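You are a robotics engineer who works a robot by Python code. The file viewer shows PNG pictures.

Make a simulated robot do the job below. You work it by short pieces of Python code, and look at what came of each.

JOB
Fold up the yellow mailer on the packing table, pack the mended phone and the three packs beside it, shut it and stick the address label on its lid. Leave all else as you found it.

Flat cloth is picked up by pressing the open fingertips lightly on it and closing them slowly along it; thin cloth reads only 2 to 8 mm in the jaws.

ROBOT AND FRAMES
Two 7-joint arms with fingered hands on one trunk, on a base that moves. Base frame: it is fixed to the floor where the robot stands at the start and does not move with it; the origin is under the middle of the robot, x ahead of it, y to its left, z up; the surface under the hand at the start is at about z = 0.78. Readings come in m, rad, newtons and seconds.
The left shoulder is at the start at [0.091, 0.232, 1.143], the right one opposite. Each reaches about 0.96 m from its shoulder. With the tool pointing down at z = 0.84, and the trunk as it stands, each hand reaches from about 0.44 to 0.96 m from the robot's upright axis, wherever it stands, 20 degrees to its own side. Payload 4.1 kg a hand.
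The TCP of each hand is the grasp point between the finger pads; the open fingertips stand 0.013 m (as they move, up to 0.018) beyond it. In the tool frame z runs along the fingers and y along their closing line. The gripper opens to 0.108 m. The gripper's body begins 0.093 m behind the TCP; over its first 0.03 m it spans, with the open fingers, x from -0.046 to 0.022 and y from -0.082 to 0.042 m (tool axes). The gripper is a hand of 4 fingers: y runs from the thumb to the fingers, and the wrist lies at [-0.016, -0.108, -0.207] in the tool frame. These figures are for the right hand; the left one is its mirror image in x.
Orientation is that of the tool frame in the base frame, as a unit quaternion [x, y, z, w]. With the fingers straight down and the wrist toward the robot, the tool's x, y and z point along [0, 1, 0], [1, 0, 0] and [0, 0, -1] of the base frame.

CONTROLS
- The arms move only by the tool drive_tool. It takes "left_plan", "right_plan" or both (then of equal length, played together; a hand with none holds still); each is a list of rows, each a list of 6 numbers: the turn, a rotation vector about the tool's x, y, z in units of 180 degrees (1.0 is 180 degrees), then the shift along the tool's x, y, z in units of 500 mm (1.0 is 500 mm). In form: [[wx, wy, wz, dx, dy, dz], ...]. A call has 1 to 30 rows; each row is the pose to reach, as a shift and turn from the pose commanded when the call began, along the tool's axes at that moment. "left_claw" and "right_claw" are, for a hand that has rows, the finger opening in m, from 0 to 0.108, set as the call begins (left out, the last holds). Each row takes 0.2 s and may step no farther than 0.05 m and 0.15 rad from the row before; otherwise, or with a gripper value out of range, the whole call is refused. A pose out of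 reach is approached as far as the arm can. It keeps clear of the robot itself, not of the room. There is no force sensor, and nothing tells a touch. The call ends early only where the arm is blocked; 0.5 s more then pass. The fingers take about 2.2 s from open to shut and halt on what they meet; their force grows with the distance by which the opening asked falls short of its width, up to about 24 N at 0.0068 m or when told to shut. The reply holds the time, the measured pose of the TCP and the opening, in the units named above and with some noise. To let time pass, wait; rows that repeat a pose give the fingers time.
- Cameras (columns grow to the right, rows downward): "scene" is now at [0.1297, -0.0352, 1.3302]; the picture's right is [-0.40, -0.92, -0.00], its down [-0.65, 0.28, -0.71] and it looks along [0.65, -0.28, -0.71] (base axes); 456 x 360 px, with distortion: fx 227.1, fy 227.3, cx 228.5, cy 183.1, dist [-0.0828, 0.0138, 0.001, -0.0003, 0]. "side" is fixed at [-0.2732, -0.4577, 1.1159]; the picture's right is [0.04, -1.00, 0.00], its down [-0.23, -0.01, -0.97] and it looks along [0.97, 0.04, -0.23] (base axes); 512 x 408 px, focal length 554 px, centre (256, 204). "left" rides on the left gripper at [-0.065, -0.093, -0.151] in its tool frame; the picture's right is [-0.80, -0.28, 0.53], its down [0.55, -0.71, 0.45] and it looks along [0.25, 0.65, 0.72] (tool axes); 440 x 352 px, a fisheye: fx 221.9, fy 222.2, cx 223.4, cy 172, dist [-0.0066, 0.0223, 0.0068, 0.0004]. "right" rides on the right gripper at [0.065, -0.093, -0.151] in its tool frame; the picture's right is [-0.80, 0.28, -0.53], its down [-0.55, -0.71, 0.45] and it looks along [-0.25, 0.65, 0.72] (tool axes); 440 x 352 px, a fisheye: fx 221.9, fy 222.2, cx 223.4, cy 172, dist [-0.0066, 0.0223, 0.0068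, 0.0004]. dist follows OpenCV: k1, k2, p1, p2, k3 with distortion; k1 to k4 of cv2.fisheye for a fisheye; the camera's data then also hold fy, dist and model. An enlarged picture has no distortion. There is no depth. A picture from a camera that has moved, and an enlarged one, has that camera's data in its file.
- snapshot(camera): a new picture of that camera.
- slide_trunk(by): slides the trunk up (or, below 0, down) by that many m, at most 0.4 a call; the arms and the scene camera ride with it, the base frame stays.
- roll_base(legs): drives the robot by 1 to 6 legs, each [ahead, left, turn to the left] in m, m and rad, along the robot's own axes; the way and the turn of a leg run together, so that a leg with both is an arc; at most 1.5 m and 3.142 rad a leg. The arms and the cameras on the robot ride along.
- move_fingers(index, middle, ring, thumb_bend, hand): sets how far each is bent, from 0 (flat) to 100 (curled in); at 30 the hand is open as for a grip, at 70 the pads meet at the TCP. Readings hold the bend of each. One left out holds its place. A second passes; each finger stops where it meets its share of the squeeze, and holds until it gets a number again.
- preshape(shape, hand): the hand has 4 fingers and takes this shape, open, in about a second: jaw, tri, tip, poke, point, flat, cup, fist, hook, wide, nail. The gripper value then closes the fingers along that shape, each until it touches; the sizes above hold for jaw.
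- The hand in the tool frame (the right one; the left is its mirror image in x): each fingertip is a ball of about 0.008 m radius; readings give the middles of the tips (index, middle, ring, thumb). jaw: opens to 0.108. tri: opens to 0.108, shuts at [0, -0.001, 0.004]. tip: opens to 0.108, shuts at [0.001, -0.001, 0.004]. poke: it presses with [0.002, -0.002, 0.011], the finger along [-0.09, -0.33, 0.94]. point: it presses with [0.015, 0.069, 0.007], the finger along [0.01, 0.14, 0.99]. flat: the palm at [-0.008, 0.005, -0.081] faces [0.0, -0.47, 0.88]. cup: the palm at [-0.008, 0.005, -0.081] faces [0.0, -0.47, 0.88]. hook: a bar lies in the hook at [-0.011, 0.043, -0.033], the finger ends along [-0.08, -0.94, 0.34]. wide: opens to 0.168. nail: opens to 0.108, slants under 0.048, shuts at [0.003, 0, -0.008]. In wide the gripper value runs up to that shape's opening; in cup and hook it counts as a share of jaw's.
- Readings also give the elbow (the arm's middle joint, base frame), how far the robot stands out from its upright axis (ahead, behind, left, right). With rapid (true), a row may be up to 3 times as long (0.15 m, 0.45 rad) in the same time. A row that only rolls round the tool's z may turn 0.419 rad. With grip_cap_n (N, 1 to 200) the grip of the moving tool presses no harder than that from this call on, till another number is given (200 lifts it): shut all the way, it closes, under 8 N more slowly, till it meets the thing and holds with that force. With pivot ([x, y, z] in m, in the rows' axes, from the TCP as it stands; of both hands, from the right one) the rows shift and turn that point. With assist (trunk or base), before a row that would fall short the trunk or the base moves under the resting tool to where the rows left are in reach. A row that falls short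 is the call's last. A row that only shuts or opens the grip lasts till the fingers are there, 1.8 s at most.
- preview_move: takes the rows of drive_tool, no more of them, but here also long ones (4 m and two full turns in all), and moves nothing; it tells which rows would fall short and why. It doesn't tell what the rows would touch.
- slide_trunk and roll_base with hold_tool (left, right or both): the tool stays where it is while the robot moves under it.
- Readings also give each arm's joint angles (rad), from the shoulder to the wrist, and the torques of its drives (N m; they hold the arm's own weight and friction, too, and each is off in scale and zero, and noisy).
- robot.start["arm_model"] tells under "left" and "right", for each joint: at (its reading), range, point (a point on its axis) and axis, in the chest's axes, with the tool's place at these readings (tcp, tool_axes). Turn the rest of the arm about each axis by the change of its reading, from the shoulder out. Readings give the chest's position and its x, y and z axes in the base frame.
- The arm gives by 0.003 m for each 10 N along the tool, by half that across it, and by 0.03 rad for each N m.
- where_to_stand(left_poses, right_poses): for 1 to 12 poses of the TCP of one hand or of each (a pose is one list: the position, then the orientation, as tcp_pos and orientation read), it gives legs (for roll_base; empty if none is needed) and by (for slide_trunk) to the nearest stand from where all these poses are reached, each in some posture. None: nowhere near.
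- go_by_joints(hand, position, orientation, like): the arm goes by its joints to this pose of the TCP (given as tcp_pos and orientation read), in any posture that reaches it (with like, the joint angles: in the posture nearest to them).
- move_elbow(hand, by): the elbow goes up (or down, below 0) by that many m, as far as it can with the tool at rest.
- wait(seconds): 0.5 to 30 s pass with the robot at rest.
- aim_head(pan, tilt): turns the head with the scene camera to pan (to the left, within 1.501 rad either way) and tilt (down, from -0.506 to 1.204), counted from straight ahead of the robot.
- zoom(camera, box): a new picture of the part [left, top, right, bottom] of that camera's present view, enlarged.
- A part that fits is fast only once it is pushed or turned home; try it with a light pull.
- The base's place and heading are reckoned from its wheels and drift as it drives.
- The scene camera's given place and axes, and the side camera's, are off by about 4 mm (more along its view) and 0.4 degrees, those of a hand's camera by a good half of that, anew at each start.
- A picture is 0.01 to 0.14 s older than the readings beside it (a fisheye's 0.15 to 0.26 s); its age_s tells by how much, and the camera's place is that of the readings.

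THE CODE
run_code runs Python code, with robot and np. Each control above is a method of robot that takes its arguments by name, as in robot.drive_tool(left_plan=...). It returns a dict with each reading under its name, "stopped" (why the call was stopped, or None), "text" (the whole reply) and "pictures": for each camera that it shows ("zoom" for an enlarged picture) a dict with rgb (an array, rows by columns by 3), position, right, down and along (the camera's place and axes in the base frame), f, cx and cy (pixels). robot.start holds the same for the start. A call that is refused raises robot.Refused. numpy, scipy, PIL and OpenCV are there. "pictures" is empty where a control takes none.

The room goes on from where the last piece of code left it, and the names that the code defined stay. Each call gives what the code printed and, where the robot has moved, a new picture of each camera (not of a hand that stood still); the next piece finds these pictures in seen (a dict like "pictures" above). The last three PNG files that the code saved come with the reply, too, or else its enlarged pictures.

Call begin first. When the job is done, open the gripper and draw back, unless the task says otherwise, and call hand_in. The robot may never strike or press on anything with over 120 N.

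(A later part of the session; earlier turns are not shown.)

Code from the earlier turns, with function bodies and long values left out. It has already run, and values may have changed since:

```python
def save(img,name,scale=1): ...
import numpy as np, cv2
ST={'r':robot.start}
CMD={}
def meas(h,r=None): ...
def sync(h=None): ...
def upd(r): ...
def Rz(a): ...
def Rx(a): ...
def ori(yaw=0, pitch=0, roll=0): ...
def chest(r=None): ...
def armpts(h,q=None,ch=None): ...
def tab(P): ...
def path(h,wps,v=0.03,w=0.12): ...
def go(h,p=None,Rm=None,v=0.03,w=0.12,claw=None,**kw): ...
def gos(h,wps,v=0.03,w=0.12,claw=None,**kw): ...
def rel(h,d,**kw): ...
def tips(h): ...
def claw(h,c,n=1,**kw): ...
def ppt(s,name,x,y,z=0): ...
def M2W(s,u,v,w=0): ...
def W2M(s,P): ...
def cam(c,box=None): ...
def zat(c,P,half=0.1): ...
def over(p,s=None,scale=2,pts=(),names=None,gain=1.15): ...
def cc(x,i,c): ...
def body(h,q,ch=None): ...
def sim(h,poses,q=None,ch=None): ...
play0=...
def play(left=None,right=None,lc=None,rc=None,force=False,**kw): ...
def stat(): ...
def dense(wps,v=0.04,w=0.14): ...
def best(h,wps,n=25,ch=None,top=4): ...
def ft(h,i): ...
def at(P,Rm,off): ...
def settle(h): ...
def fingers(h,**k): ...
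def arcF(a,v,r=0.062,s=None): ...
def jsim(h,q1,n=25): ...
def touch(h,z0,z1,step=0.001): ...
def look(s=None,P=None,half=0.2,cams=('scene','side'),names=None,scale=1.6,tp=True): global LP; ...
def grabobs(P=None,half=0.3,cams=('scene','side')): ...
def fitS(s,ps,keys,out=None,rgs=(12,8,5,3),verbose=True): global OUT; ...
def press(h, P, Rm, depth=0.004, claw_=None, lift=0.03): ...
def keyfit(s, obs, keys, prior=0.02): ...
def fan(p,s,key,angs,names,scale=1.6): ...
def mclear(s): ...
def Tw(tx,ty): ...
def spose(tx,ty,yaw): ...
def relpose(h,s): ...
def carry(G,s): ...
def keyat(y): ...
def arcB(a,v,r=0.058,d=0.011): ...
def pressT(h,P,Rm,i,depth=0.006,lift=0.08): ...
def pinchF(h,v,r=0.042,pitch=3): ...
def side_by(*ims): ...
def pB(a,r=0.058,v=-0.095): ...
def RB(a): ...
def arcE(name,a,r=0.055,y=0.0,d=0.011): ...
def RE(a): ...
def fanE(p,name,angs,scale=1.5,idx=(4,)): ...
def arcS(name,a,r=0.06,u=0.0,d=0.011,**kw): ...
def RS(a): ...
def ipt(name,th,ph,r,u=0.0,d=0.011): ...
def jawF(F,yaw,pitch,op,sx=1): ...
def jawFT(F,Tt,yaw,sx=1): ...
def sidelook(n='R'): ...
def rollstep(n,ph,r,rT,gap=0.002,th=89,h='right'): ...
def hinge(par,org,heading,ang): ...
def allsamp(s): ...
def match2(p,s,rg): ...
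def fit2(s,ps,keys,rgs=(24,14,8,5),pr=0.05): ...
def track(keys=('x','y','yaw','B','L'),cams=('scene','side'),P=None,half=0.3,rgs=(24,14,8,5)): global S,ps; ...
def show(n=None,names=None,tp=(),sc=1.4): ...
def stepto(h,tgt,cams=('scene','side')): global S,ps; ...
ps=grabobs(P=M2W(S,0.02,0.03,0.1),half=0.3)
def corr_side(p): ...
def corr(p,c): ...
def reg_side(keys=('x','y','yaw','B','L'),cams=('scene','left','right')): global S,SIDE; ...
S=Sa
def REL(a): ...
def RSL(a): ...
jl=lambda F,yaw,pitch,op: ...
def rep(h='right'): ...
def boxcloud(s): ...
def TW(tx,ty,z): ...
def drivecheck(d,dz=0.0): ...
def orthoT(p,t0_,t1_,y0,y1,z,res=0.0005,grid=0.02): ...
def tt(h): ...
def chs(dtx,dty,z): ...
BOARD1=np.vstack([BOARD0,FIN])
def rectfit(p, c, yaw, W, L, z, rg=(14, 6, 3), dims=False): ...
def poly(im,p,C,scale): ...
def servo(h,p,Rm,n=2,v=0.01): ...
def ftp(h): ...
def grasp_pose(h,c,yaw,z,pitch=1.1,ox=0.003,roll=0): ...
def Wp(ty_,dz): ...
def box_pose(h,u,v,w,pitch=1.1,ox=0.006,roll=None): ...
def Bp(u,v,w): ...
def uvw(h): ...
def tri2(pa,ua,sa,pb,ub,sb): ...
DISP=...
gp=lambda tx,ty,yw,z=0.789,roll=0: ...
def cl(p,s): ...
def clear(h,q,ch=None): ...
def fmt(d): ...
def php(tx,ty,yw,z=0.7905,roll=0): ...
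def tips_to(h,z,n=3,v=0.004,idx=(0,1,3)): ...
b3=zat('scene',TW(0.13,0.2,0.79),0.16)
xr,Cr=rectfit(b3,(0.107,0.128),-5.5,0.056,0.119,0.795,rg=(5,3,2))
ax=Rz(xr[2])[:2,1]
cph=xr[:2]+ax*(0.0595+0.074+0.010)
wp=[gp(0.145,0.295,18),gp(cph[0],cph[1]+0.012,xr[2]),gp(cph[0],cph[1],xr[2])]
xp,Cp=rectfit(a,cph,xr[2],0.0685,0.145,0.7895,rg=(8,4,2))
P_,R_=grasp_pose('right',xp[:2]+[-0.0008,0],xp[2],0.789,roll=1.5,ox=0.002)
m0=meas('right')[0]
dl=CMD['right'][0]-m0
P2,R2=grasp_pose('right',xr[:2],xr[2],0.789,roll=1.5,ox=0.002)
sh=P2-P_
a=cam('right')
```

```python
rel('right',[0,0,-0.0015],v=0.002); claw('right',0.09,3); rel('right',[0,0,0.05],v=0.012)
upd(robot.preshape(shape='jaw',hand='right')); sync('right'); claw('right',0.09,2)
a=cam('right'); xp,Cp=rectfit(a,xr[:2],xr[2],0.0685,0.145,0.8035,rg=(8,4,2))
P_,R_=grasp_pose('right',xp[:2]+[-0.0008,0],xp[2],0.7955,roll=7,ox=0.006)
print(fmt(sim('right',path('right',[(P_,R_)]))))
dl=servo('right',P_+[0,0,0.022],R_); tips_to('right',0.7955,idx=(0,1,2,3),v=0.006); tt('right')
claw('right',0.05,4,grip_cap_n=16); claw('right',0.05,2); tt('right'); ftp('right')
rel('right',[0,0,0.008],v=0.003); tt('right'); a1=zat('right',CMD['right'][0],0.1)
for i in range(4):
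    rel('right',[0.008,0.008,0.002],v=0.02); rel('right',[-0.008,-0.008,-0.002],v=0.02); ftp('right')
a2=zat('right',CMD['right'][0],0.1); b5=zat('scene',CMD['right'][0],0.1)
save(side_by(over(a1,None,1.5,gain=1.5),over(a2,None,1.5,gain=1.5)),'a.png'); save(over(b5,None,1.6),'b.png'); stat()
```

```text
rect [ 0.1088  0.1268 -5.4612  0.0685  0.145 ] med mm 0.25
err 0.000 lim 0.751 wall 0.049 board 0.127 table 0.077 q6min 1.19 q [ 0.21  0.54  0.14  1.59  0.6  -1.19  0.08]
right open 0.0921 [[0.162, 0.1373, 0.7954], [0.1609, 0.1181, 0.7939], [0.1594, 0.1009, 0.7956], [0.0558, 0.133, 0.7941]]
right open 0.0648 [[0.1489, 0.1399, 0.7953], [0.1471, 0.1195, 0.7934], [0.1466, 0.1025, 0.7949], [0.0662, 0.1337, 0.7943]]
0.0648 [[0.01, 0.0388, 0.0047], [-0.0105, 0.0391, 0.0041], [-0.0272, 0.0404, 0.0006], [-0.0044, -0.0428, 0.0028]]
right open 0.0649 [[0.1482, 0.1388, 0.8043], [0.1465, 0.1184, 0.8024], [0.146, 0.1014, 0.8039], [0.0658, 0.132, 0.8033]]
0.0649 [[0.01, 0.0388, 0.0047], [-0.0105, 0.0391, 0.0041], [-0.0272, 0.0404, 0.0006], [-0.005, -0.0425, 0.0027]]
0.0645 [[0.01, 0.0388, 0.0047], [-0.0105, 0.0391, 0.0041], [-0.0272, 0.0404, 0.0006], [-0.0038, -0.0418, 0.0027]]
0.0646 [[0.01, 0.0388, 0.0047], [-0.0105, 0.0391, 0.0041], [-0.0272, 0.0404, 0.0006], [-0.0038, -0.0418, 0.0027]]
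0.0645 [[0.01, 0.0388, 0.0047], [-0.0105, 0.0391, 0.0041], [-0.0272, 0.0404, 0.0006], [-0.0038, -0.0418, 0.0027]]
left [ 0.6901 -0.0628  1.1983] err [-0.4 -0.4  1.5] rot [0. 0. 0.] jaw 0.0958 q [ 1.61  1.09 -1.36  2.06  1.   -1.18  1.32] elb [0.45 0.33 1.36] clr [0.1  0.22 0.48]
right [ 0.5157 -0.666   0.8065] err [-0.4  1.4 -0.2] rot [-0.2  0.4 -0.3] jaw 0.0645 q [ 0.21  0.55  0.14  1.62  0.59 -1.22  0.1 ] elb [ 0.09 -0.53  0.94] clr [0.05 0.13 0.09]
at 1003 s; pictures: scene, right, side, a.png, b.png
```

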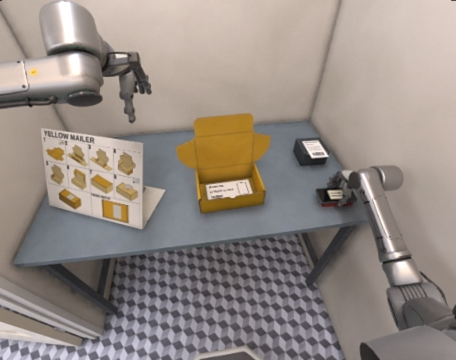

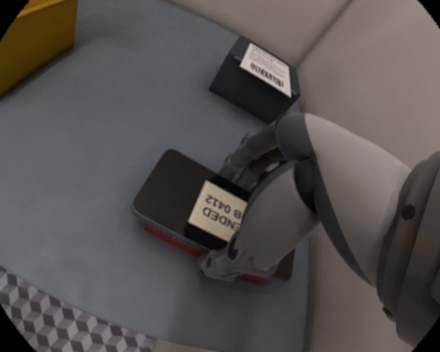

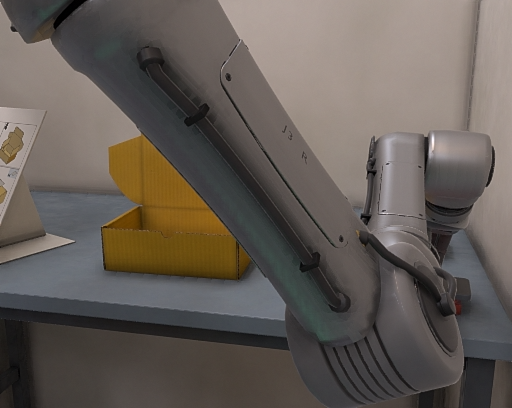

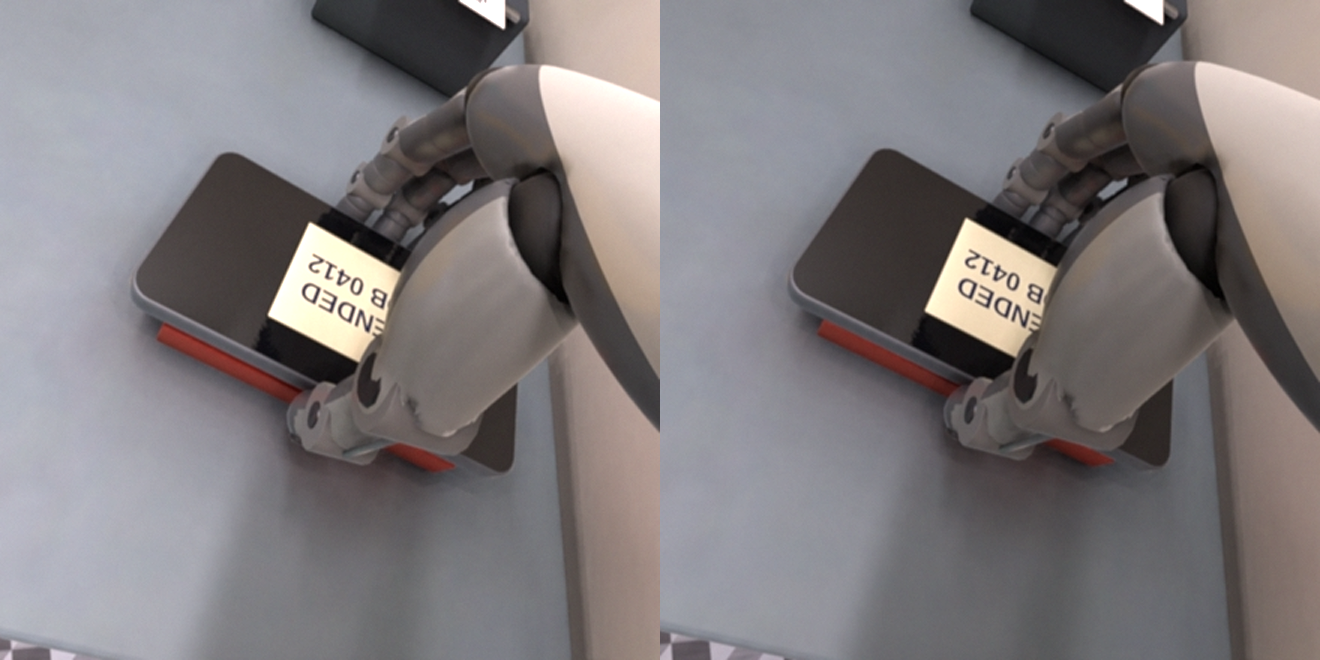

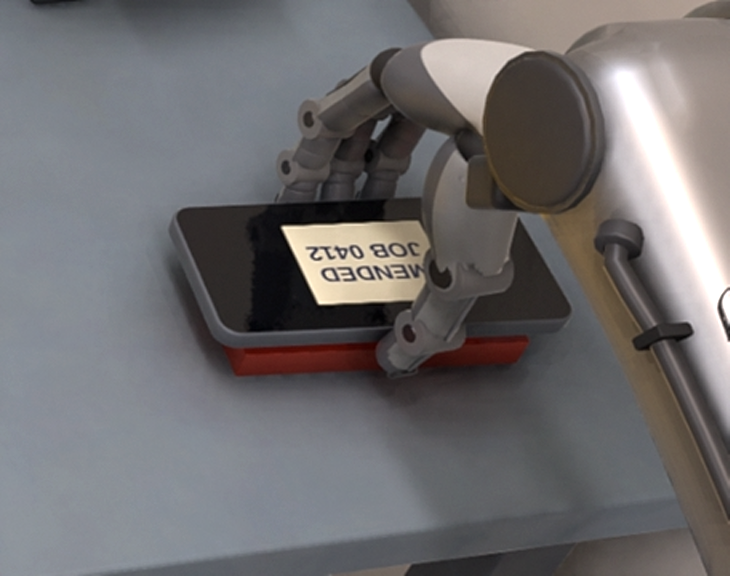

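```python
mp,mR=meas('right'); tp=tips('right'); cP=tp[:3].mean(0)/2+tp[3]/2; offph=mR.T@(cP-mp); offph[0]=-0.006; print(offph)
Rb=ori(S['yaw'],1.1,7)
def Bp(u,v,w): return at(M2W(S,u,v,w),Rb,offph)
wp=[(CMD['right'][0]+[0,0,0.012],None),Bp(-0.06,-0.26,0.04),Bp(-0.03,-0.225,0.105),Bp(-0.01,-0.10,0.105),Bp(0.002,0,0.10),Bp(0.002,0,0.045)]
d=sim('right',path('right',wp)); print(fmt(d),armpts('right',d['q'])[3].round(2))
BOARD=np.vstack([BOARD1,DISP]); d2=sim('right',path('right',wp+[Bp(0.002,0,0.029)])); print(fmt(d2))
if d2['err']<0.001 and d2['table']>0.03 and d2['lim']>0.1 and d['board']>0.0:
    gos('right',wp,v=0.022); uvw('right'); ftp('right'); stat()
    a=cam('right'); save(over(a,S,2,names=['F','IL','IR']),'a.png')
```

```text
[-0.006  -0.0012  0.0029]
err 0.000 lim 0.494 wall 0.050 board 0.030 table 0.096 q6min 1.23 q [ 0.54  0.09 -0.36  1.49  0.08 -1.29  0.55] [ 0.24 -0.36  0.93]
err 0.000 lim 0.492 wall 0.050 board 0.106 table 0.094 q6min 1.23 q [ 0.53  0.09 -0.37  1.45  0.07 -1.24  0.55]
right 0.0646 [[0.0444, 0.0162, 0.0476], [0.0446, -0.0042, 0.0457], [0.0448, -0.0222, 0.0476], [-0.0363, 0.0029, 0.0466]]
0.0646 [[0.01, 0.0388, 0.0047], [-0.0105, 0.0391, 0.0041], [-0.0281, 0.0395, 0.0], [-0.0038, -0.0418, 0.0027]]
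left [ 0.6918 -0.0609  1.1963] err [ 1.3  1.5 -0.5] rot [-0.2  0.  -0. ] jaw 0.0958 q [ 1.61  1.09 -1.36  2.07  1.   -1.18  1.33] elb [0.45 0.33 1.36] clr [0.1  0.22 0.48]
right [ 0.6833 -0.2881  0.8345] err [2.4 0.1 1.8] rot [ 0.1  0.2 -0.3] jaw 0.0646 q [ 0.57  0.22 -0.51  1.52  0.17 -1.28  0.71] elb [ 0.25 -0.4   0.95] clr [0.28 0.22 0.11]
at 1009 s; pictures: scene, right, side, a.png
```

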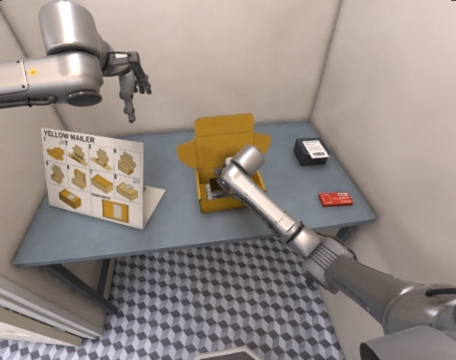

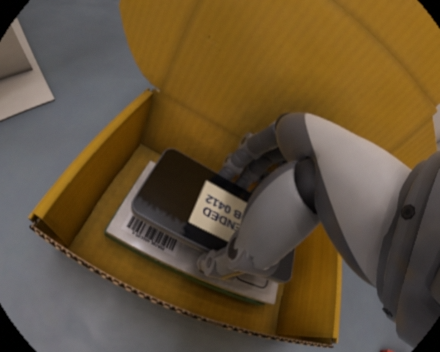

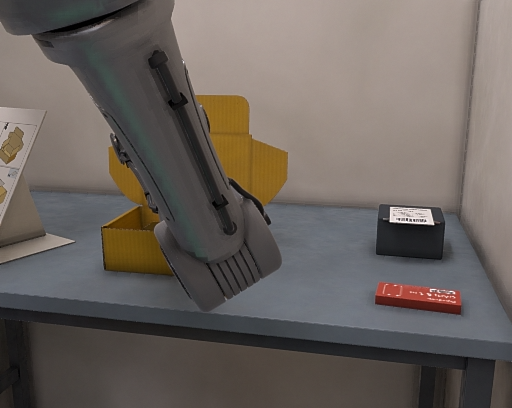

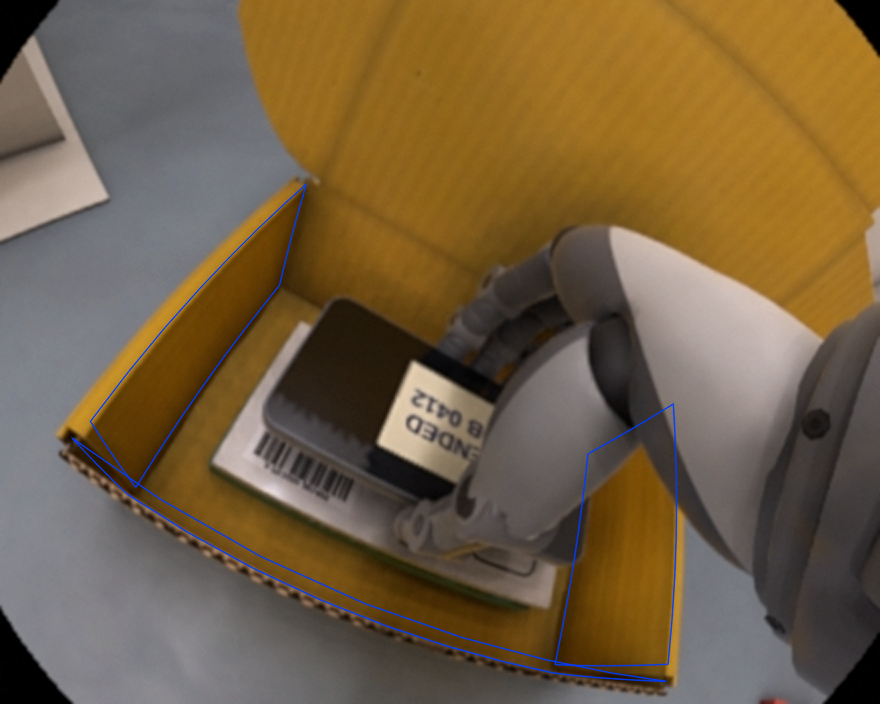

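```python
tips_to('right',S['z']+0.0295,idx=(0,1,2,3),n=2); uvw('right')
claw('right',0.05,4,grip_cap_n=1); claw('right',0.070,3); claw('right',0.084,3,grip_cap_n=15); uvw('right')
rel('right',[0,0,0.03],v=0.008); rel('right',Rz(S['yaw'])@np.array([-0.008,0,0.06]),v=0.02)
a=cam('right'); xh,Ch=rectfit(a,tab(M2W(S,0.004,0)),1,0.0685,0.145,S['z']+0.0295,rg=(8,4,2)); print(W2M(S,Ch).round(3))
BOARD=np.vstack([BOARD1,boxcloud(S),DISP])
P_,R_=grasp_pose('right',xr[:2],xr[2],0.789,roll=7,ox=0.006)
gos('right',[Bp(-0.04,-0.2,0.125),(P_+[0,0,0.06],R_)],v=0.03,claw=0.08)
a2=cam('right'); xr,Cr=rectfit(a2,xr[:2],xr[2],0.056,0.119,0.795,rg=(8,4,2))
save(side_by(poly(over(a,None,1.5,gain=1.4),a,Ch,1.5),poly(over(a2,None,1.5,gain=1.4),a2,Cr,1.5)),'a.png')
```

```text
right 0.0648 [[0.0438, 0.015, 0.0295], [0.044, -0.0054, 0.0276], [0.0451, -0.0223, 0.0296], [-0.0386, 0.0009, 0.0278]]
right 0.0853 [[0.0559, 0.014, 0.0299], [0.0571, -0.0054, 0.0276], [0.0546, -0.0224, 0.0303], [-0.0459, -0.0008, 0.0273]]
rect [ 0.204   0.5302 -4.9656  0.0685  0.145 ] med mm 0.92
[[-0.042 -0.068  0.029]
 [-0.027  0.076  0.029]
 [ 0.041  0.069  0.029]
 [ 0.026 -0.075  0.029]]
rect [ 0.1033  0.1204 -7.9614  0.056   0.119 ] med mm 0.62
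at 1021 s; pictures: scene, right, side, a.png
```

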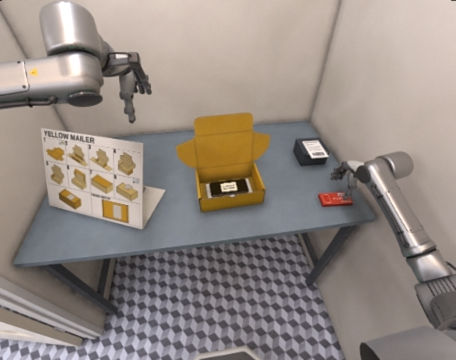

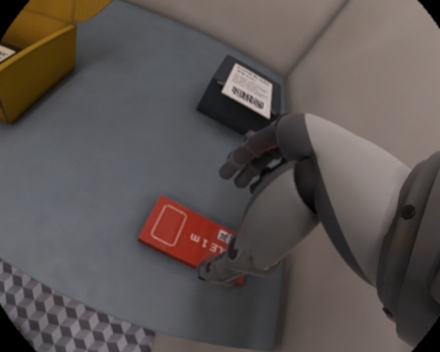

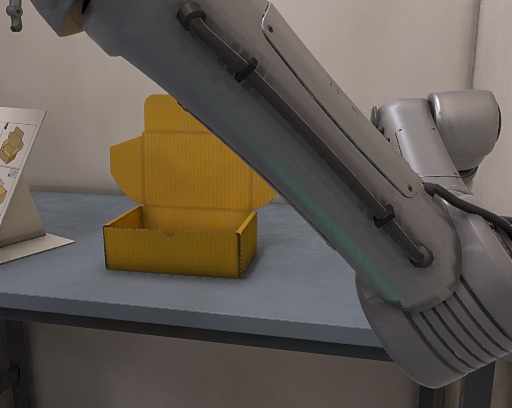

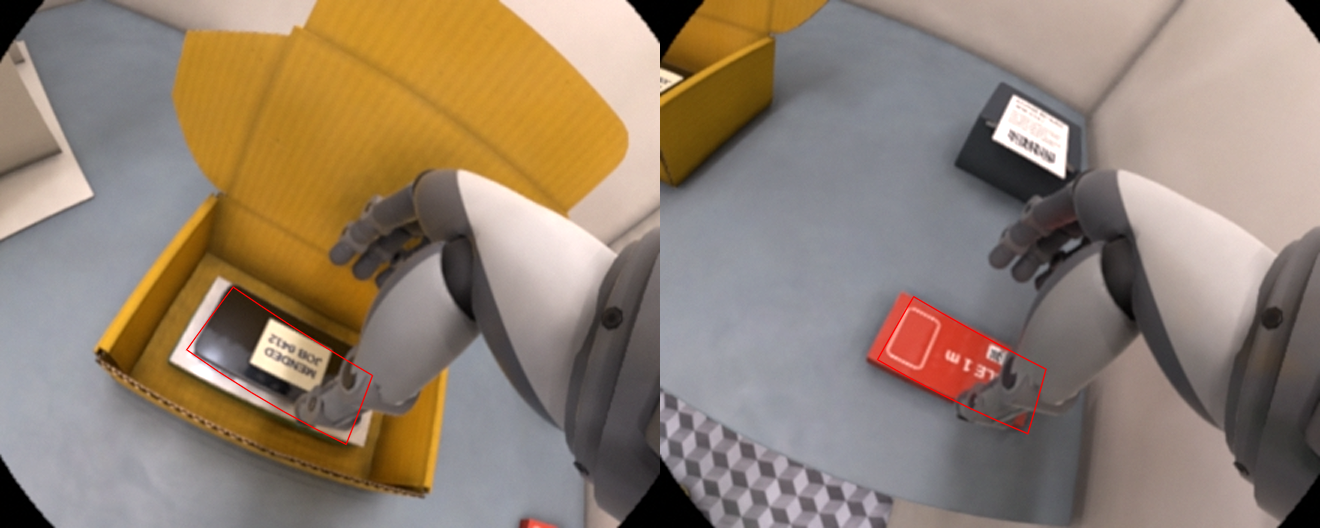

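```python
track(('x','y','yaw','B'),cams=('scene','side','left')); BOARD=np.vstack([BOARD1,boxcloud(S),DISP])
b3=zat('scene',TW(0.105,0.13,0.79),0.12); xr,Cr=rectfit(b3,(0.1053,0.1275),-5.9,0.056,0.119,0.795,rg=(4,3,2))
P_,R_=grasp_pose('right',xr[:2]+[0,0.001],xr[2],0.789,roll=7,ox=0.006)
dl=servo('right',P_+[0,0,0.025],R_); tips_to('right',0.7893,idx=(0,1,2,3),v=0.006,n=2); tt('right')
claw('right',0.04,4,grip_cap_n=12); claw('right',0.04,2); tt('right'); ftp('right')
rel('right',[0,0,0.015],v=0.005); tt('right'); ftp('right')
a2=cam('right'); save(side_by(poly(over(b3,None,1.47),b3,Cr,1.47),over(a2,None,1.5,gain=1.4)),'a.png')
```

```text
[180, 137, 188] med px 0.38 {'x': 0.6822, 'y': -0.2947, 'yaw': -8.4, 'B': 86.6} tab [0.21  0.529]
rect [ 0.1057  0.1271 -5.3581  0.056   0.119 ] med mm 0.25
right open 0.0801 [[0.1532, 0.1383, 0.792], [0.1536, 0.1204, 0.7886], [0.1508, 0.1026, 0.7908], [0.0581, 0.1345, 0.7885]]
right open 0.0498 [[0.1381, 0.1404, 0.7903], [0.1364, 0.1222, 0.7893], [0.1347, 0.1053, 0.7899], [0.0703, 0.1359, 0.7899]]
0.0498 [[0.0083, 0.0311, 0.0045], [-0.01, 0.0311, 0.0033], [-0.0268, 0.0311, 0.0006], [-0.0027, -0.036, 0.0026]]
right open 0.0498 [[0.1375, 0.1394, 0.8032], [0.1357, 0.1212, 0.8021], [0.1341, 0.1043, 0.8027], [0.0697, 0.1349, 0.8026]]
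0.0498 [[0.0083, 0.0311, 0.0045], [-0.01, 0.0311, 0.0033], [-0.0268, 0.0311, 0.0006], [-0.0027, -0.036, 0.0026]]
at 1027 s; pictures: scene, right, side, a.png
```

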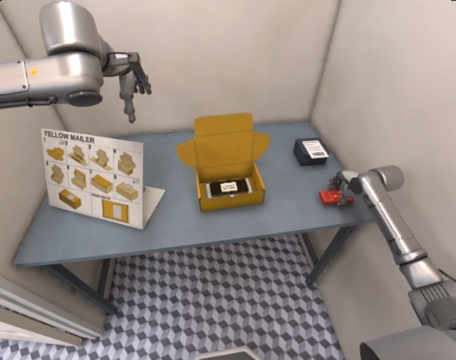

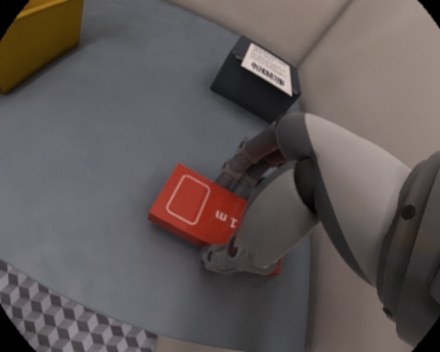

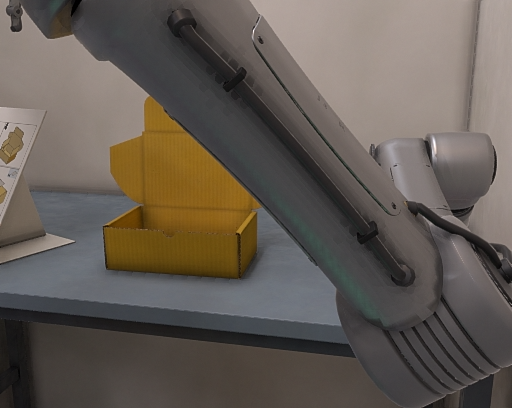

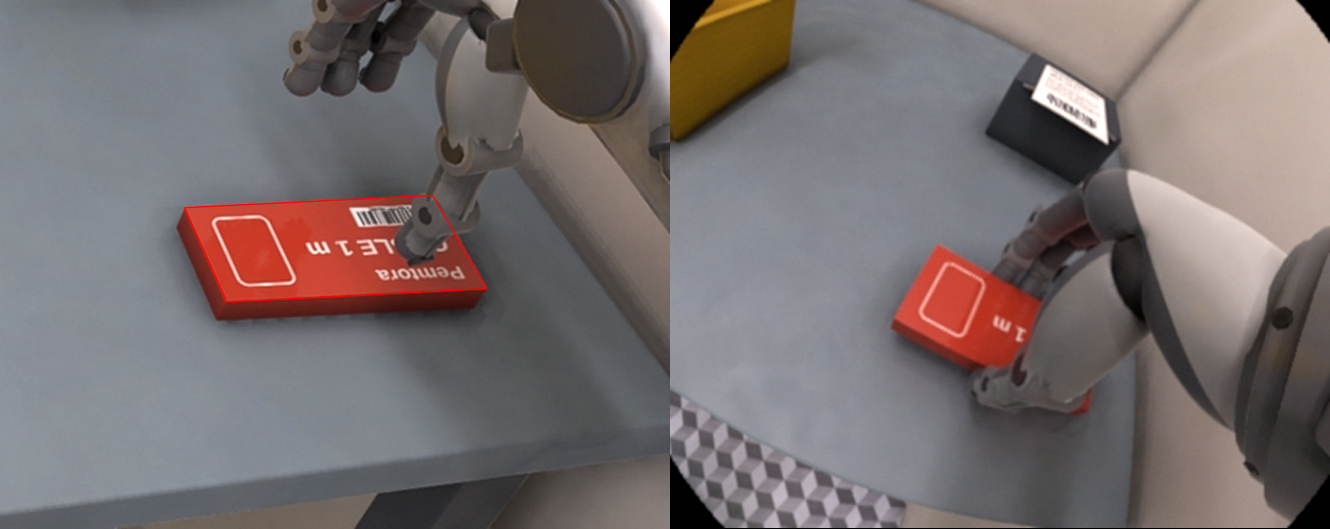

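```python
a2=zat('right',CMD['right'][0],0.09); b5=zat('scene',CMD['right'][0],0.09); z5=zat('left',CMD['right'][0],0.09)
save(side_by(over(a2,None,1.3,gain=1.5),over(b5,None,1.59)),'a.png')
```

```text
at 1027 s; pictures: a.png
```

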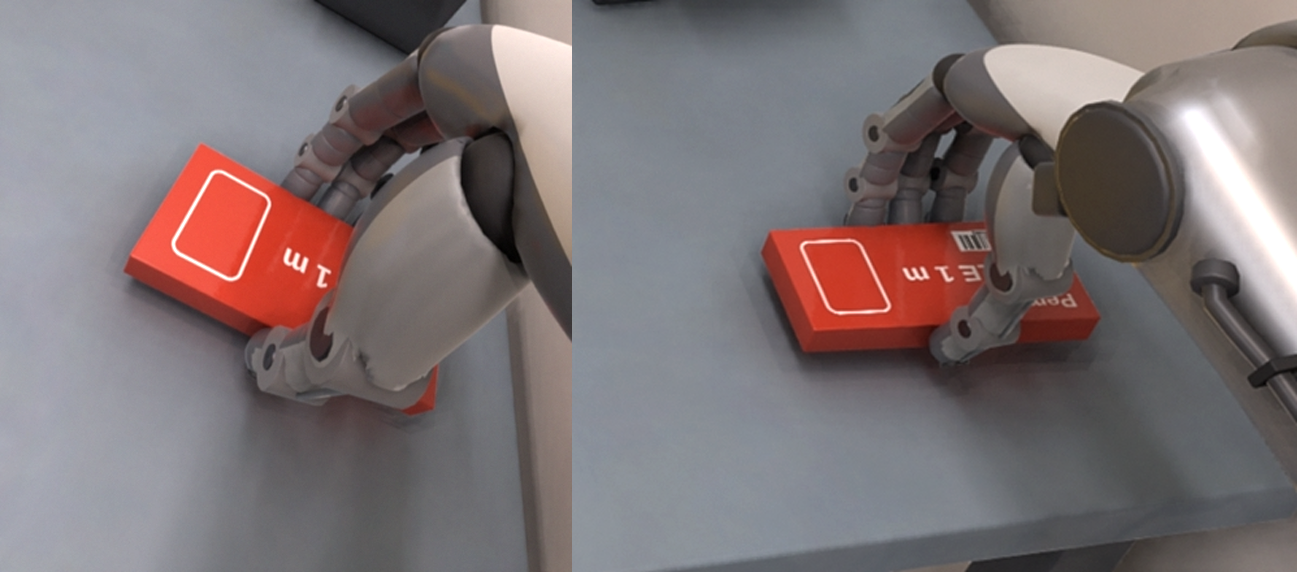

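```python
mp,mR=meas('right'); tp=tips('right'); cP=tp[:3].mean(0)/2+tp[3]/2; offph=mR.T@(cP-mp); offph[0]=-0.005; print(offph)
Rb=ori(S['yaw'],1.1,7)
wp=[(CMD['right'][0]+[0,0,0.012],None),Bp(-0.06,-0.26,0.05),Bp(-0.03,-0.215,0.108),Bp(-0.01,-0.10,0.108),Bp(-0.002,0,0.10),Bp(-0.002,0,0.055)]
BOARD=np.vstack([BOARD1,DISP]); gos('right',wp,v=0.024); uvw('right')
a=cam('right')
P_,R_=Bp(-0.001,0,0.05); servo('right',P_,R_,n=1); tips_to('right',S['z']+0.0385,idx=(0,1,2,3),n=2); uvw('right')
claw('right',0.068,3); rel('right',[0,0,0.03],v=0.008); gos('right',[Bp(-0.02,-0.01,0.12),Bp(-0.06,-0.1,0.16)],v=0.025)
a2=cam('right'); save(side_by(over(a,None,1.5,gain=1.4),over(a2,None,1.5,gain=1.4)),'a.png'); stat()
```

```text
[-0.005  -0.0024  0.0027]
right 0.0496 [[0.0331, 0.0134, 0.0577], [0.0333, -0.005, 0.0561], [0.0333, -0.022, 0.0568], [-0.0337, 0.0023, 0.0565]]
right 0.0496 [[0.0311, 0.0124, 0.0389], [0.0314, -0.006, 0.0373], [0.0313, -0.023, 0.038], [-0.0357, 0.0013, 0.0377]]
left [ 0.6905 -0.061   1.1955] err [ 0.   1.4 -1.3] rot [-0.2  0.  -0. ] jaw 0.0958 q [ 1.61  1.09 -1.36  2.07  1.   -1.18  1.33] elb [0.45 0.33 1.36] clr [0.09 0.22 0.48]
right [ 0.6116 -0.3829  0.9496] err [ 0.4 -2.3  2.2] rot [-0.1  0.2 -0. ] jaw 0.0678 q [ 0.52  0.42 -0.32  1.94  0.37 -1.6   0.62] elb [ 0.22 -0.48  0.96] clr [0.21 0.28 0.2 ]
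at 1042 s; pictures: scene, right, side, a.png
```

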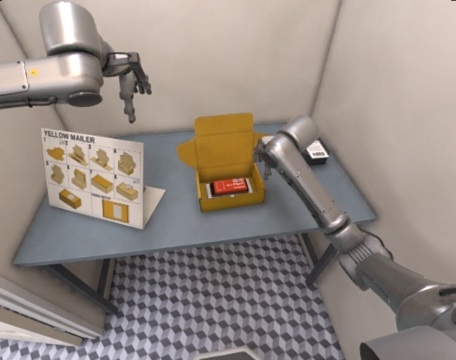

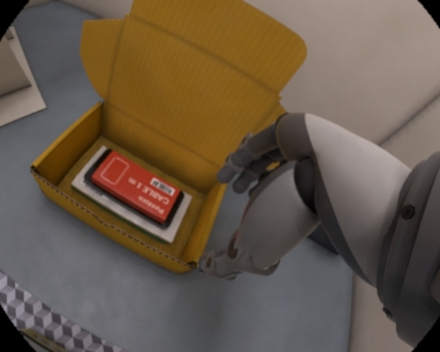

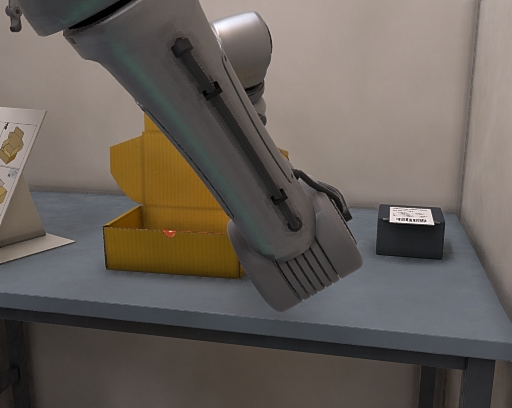

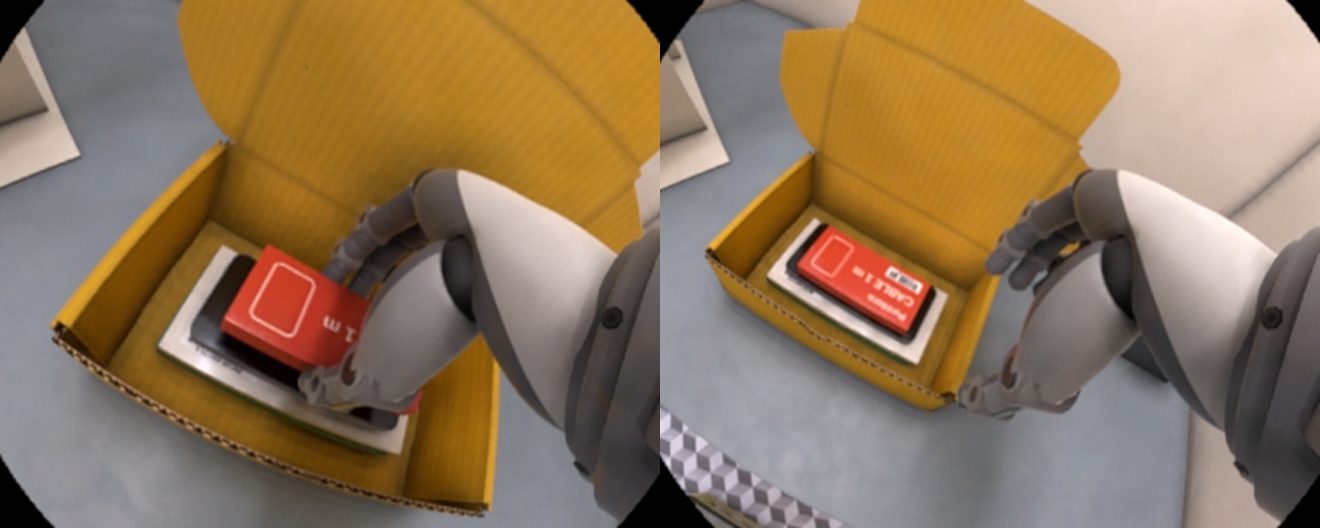

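```python
BOARD=np.vstack([BOARD1,boxcloud(S),DISP])
go('right',TW(0.17,0.24,1.10),ori(0,-25),v=0.035); upd(robot.move_elbow(hand='right',by=0.10)); sync('right'); stat()
upd(robot.aim_head(pan=0.0,tilt=0.7))
track(('x','y','yaw','B','L','T','DL','DR'),cams=('scene','side','left','right'),rgs=(10,6,4)); 
save(np.vstack([side_by(over(ps[0],S,1.5),over(ps[1],S,1.32))[:,:1320],side_by(over(ps[2],S,1.5),over(ps[3],S,1.5))[:,:1320]]),'a.png')
zb=zat('scene',TW(0.17,0.93,0.86),0.13); save(over(zb,None,2.2),'b.png')
```

```text
left [ 0.6911 -0.0618  1.1972] err [0.6 0.6 0.4] rot [0. 0. 0.] jaw 0.0958 q [ 1.6   1.09 -1.35  2.07  1.   -1.19  1.32] elb [0.45 0.33 1.36] clr [0.1  0.22 0.48]
right [ 0.5942 -0.5722  1.1012] err [0. 0. 0.] rot [0. 0. 0.] jaw 0.0678 q [ 1.32  1.2  -1.11  1.52  1.57 -1.47  0.44] elb [ 0.24 -0.64  1.3 ] clr [0.05 0.19 0.37]
[187, 196, 191, 147] med px 0.51 {'x': 0.6826, 'y': -0.2942, 'yaw': -8.3, 'B': 82.1, 'L': 8.0, 'T': -2.0, 'DL': 2.4, 'DR': -2.1} tab [0.21  0.529]
at 1047 s; pictures: scene, right, side, a.png, b.png
```

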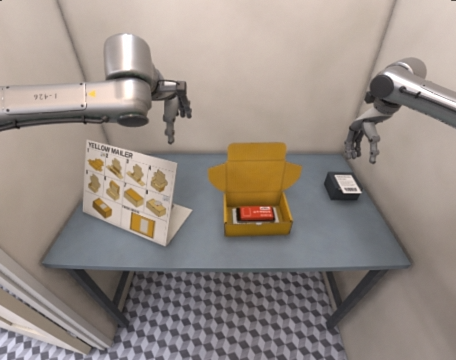

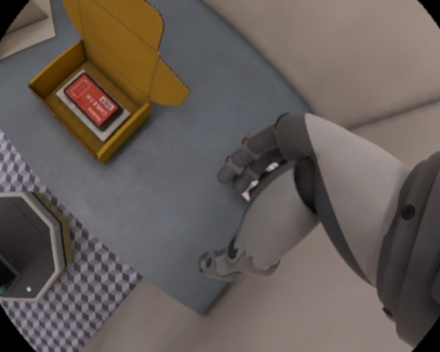

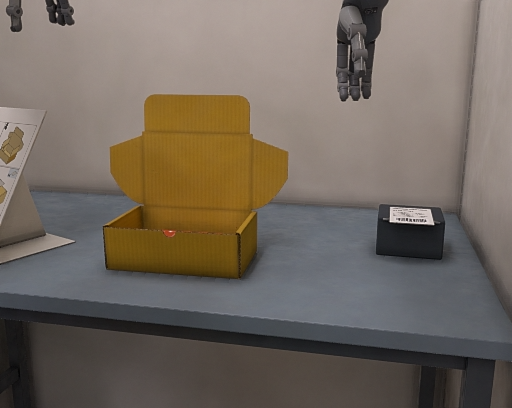

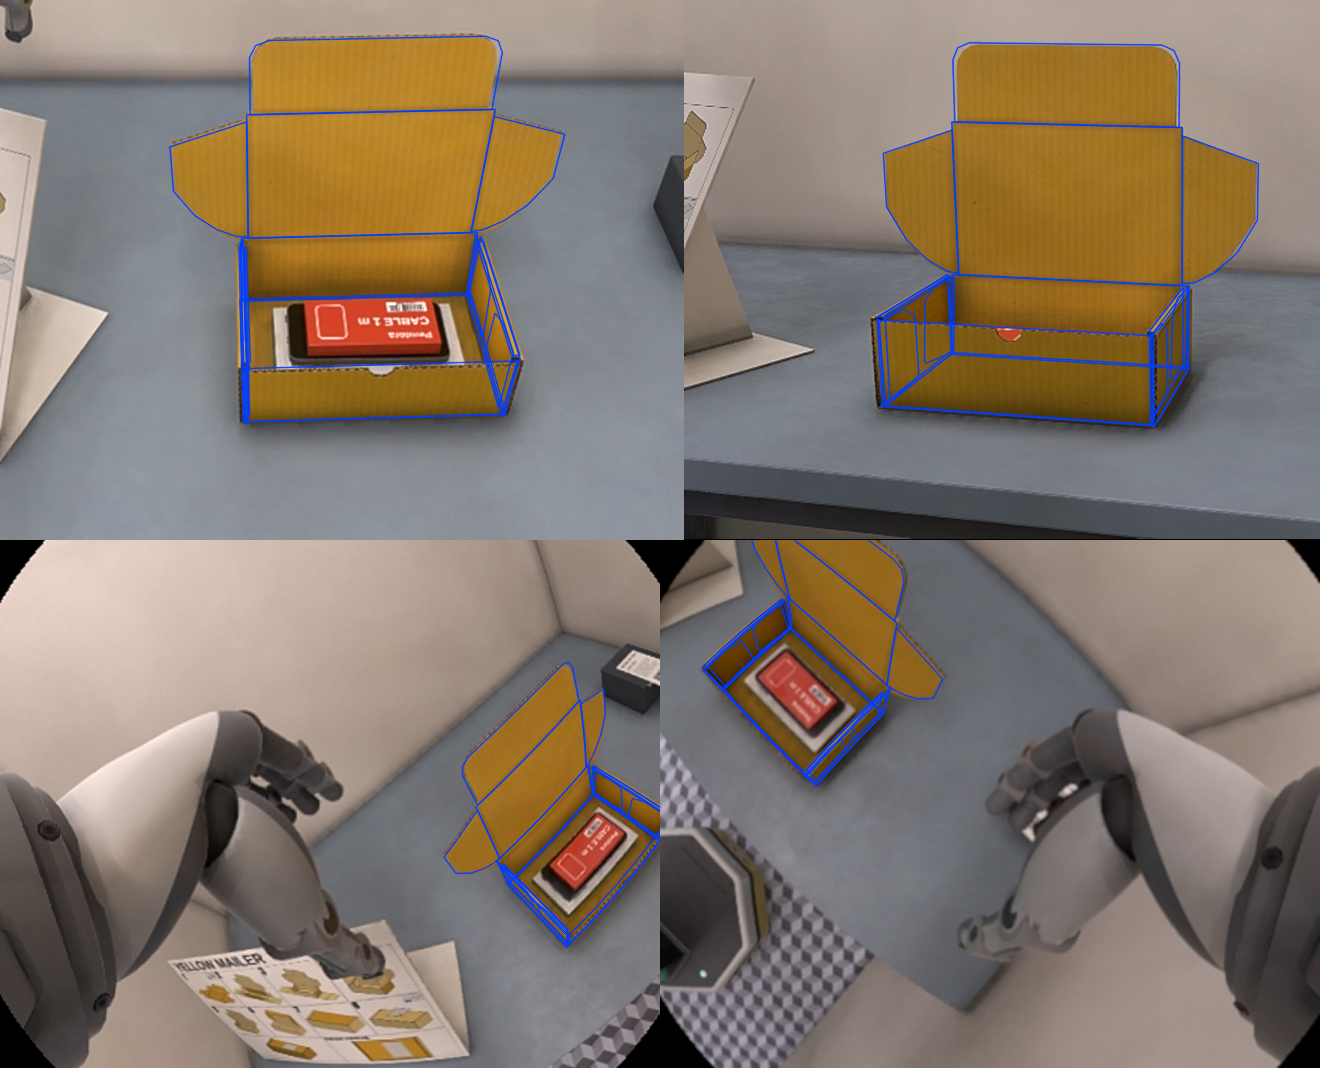

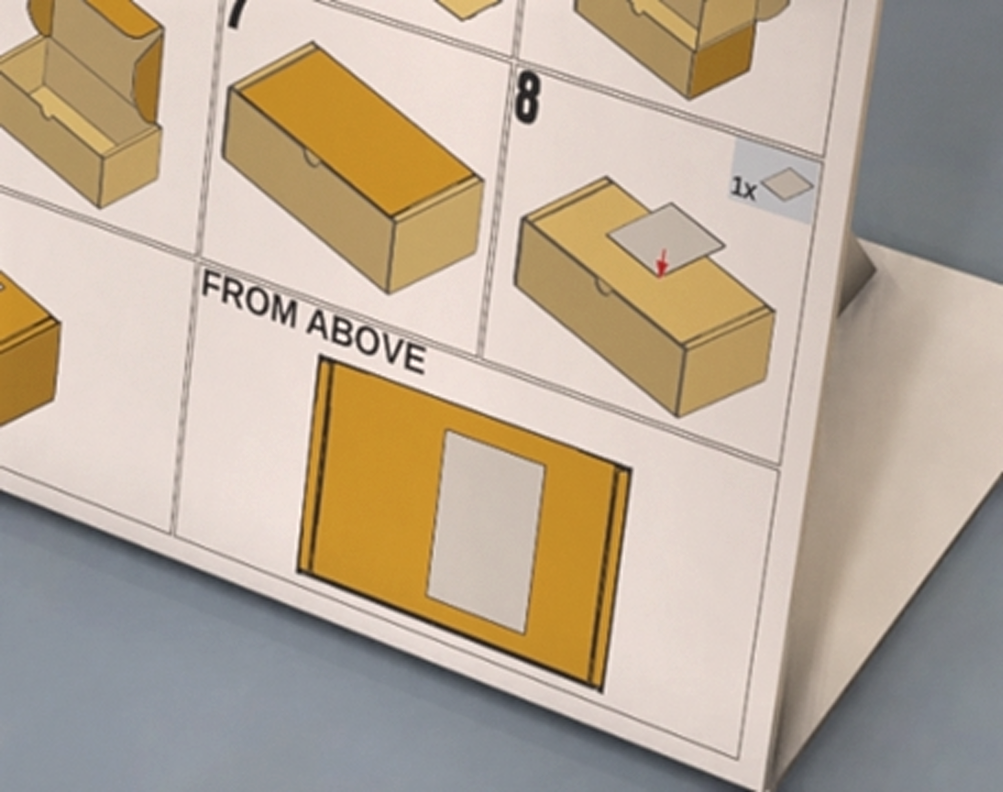

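```python
Hm=cv2.getPerspectiveTransform(np.float32([(320,356),(632,467),(603,691),(297,572)]),np.float32([(0.1187,0.0765),(-0.1187,0.0765),(-0.1187,-0.0765),(0.1187,-0.0765)]))
print('label (v,u)',cv2.perspectiveTransform(np.float32([[(445,429),(547,466),(525,634),(426,595)]]),Hm).round(4))
S['B']=84.5; S['L']=4.5; S['T']=0; S['DL']=0; S['DR']=0
c0,C0=chest(); BOARD=np.vstack([BOARD1,DISP])
def sgn(h): return 1 if h=='left' else -1
def pinch_pose(h,v,x=0.054,pitch=10,roll=20,s=None):
    s=s or S; return at(ppt(s,'T',x,v,-0.0015),ori(s['yaw'],pitch,-sgn(h)*roll),[0,0,0.004])
def flap_pt(n,a,x=0.052,y=0.025,d=0.0115,s=None):
    s=dict(s or S); s[n]=a; return ppt(s,n,x,y*(1 if n=='DR' else -1),-d)
print(W2M(S,[flap_pt('DR',0),flap_pt('DL',0),flap_pt('DR',148)]).round(3))
def fing_pose(h,P,pitch=-35,hd=15,roll=0,off=None):
    off=np.array([-sgn(h)*0.013,0.104,-0.026]) if off is None else off
    return at(P,ori(S['yaw']-sgn(h)*hd,pitch,-sgn(h)*roll),off)
for z in (1.38,1.32):
    ch=chs(0,0,z); print('--',z)
    for hp,hf,n in (('left','right','DR'),('right','left','DL')):
        best(hp,[pinch_pose(hp,sgn(hp)*0.06,0.12),pinch_pose(hp,sgn(hp)*0.06)],n=14,top=1,ch=ch)
        best(hf,[fing_pose(hf,flap_pt(n,a)) for a in (-10,30,60,90,120,148)],n=14,top=1,ch=ch)
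```

```text
label (v,u) [[[ 0.0186  0.0576]
  [-0.0587  0.0575]
  [-0.0578 -0.0587]
  [ 0.0184 -0.0581]]]
[[ 0.094 -0.16   0.172]
 [ 0.094  0.16   0.172]
 [ 0.048 -0.069  0.173]]
-- 1.38
left q0 [ 1.26  0.49 -1.32  1.41  0.55 -0.96  1.66] elb [0.49 0.16 1.3 ] err 0.000 lim 0.837 wall 0.258 board 0.163 table 0.333 q6min 0.87 q [ 1.18  0.44 -1.35  1.31  0.44 -0.87  1.7 ]
right q0 [ 1.12  0.59 -1.01  0.88  1.24 -1.42  0.15] elb [ 0.36 -0.5   1.27] err 0.000 lim 0.502 wall 0.141 board 0.221 table 0.245 q6min 1.42 q [ 1.02  0.64 -1.01  1.32  1.17 -1.5   0.5 ]
right q0 [ 0.77  0.21 -0.1   1.48  0.36 -1.3   0.48] elb [ 0.31 -0.4   1.13] err 0.000 lim 0.589 wall 0.291 board 0.334 table 0.287 q6min 1.16 q [ 0.69  0.19 -0.12  1.41  0.34 -1.16  0.45]
left q0 [ 1.22  0.34 -1.13  0.91  1.22 -1.43  0.53] elb [0.48 0.11 1.27] err 0.000 lim 0.498 wall 0.256 board 0.052 table 0.245 q6min 1.43 q [ 1.19  0.28 -1.15  1.12  1.17 -1.48  0.78]
-- 1.32
left q0 [ 1.39  0.55 -1.36  1.47  0.67 -0.99  1.68] elb [0.5  0.16 1.3 ] err 0.000 lim 0.905 wall 0.251 board 0.163 table 0.333 q6min 0.92 q [ 1.3   0.5  -1.4   1.41  0.56 -0.92  1.73]
right q0 [ 1.11  0.62 -0.84  0.98  1.15 -1.59  0.17] elb [ 0.35 -0.51  1.22] err 0.000 lim 0.306 wall 0.142 board 0.221 table 0.245 q6min 1.59 q [ 1.01  0.63 -0.82  1.39  1.11 -1.69  0.49]
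right q0 [ 0.88  0.54 -0.46  1.57  0.62 -1.23  0.83] elb [ 0.31 -0.5   1.14] err 0.000 lim 0.775 wall 0.191 board 0.334 table 0.278 q6min 1.12 q [ 0.79  0.51 -0.49  1.52  0.56 -1.12  0.81]
left q0 [ 1.3   0.42 -1.18  1.03  1.33 -1.48  0.6 ] elb [0.5  0.13 1.25] err 0.000 lim 0.477 wall 0.241 board 0.052 table 0.245 q6min 1.48 q [ 1.3   0.36 -1.19  1.22  1.3  -1.51  0.85]
at 1047 s; pictures: none, as the robot has not moved
```

```python
def play(left=None,right=None,lc=None,rc=None,force=False,**kw):
    for h,pl in (('left',left),('right',right)):
        if pl and not force:
            d=sim(h,pl[::max(1,len(pl)//25)]+[pl[-1]])
            if d['err']>0.003 or d['wall']<0.02 or d['board']<0.015 or d['table']<0.005 or np.abs(np.array(d['Q'])[:,5]).min()<0.3: raise RuntimeError('guard %s: %s'%(h,fmt(d)))
    return play0(left=left,right=right,lc=lc,rc=rc,**kw)
upd(robot.slide_trunk(by=0.11)); sync()
def onefinger(h):
    upd(robot.preshape(shape='flat',hand=h)); fingers(h,middle=95,ring=95); upd(robot.wait(seconds=2)); sync(h); ftp(h)
onefinger('right')
offR=ft('right',0)
Pf,Rf=fing_pose('right',flap_pt('DR',-15)+[0,0,0.06],pitch=-38,off=offR)
Pl,Rl=pinch_pose('left',0.06,0.125)
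gos('right',[(Pf+[0,0,0.08],Rf),(Pf,Rf)],v=0.03)
gos('left',[(Pl+[0,0,0.06],Rl),(Pl,Rl)],v=0.03,claw=0.05); stat()
track(('x','y','yaw','L','T'),cams=('scene','side','left','right'),rgs=(8,5,3))
def show4(tp=()):
    ims=[cv2.resize(over(p,S,660/p['rgb'].shape[1],tp,names=['F','B','L','T','DL','DR','QL','QR']),(660,528)) for p in ps]
    save(np.vstack([np.hstack(ims[:2]),np.hstack(ims[2:4])]) if len(ims)==4 else np.hstack(ims),'a.png')
show4([tips('right')[0]]+list(tips('left')))
```

```text
0.0361 [[0.0118, 0.1039, -0.0255], [-0.0113, 0.0353, 0.011], [-0.0305, 0.0245, 0.0017], [0.0143, 0.0538, -0.03]]
left [ 0.7745 -0.2463  1.1341] err [-2.4 -0.4  1.2] rot [-0.1 -0.2 -0. ] jaw 0.0501 q [ 1.35  0.54 -1.39  1.48  0.6  -0.96  1.74] elb [0.5  0.17 1.32] clr [0.25 0.21 0.41]
right [ 0.67   -0.4866  1.0591] err [-0.8  0.2 -1.1] rot [-0.2  0.1 -0.2] fingers 0.0357 q [ 1.32  0.69 -1.26  0.94  1.52 -1.47  0.21] elb [ 0.37 -0.51  1.33] clr [0.2  0.28 0.31]
[161, 195, 83, 105] med px 0.63 {'x': 0.6831, 'y': -0.2942, 'yaw': -7.9, 'L': 4.2, 'T': -0.1} tab [0.211 0.53 ]
at 1059 s; pictures: scene, right, left, side, a.png
```

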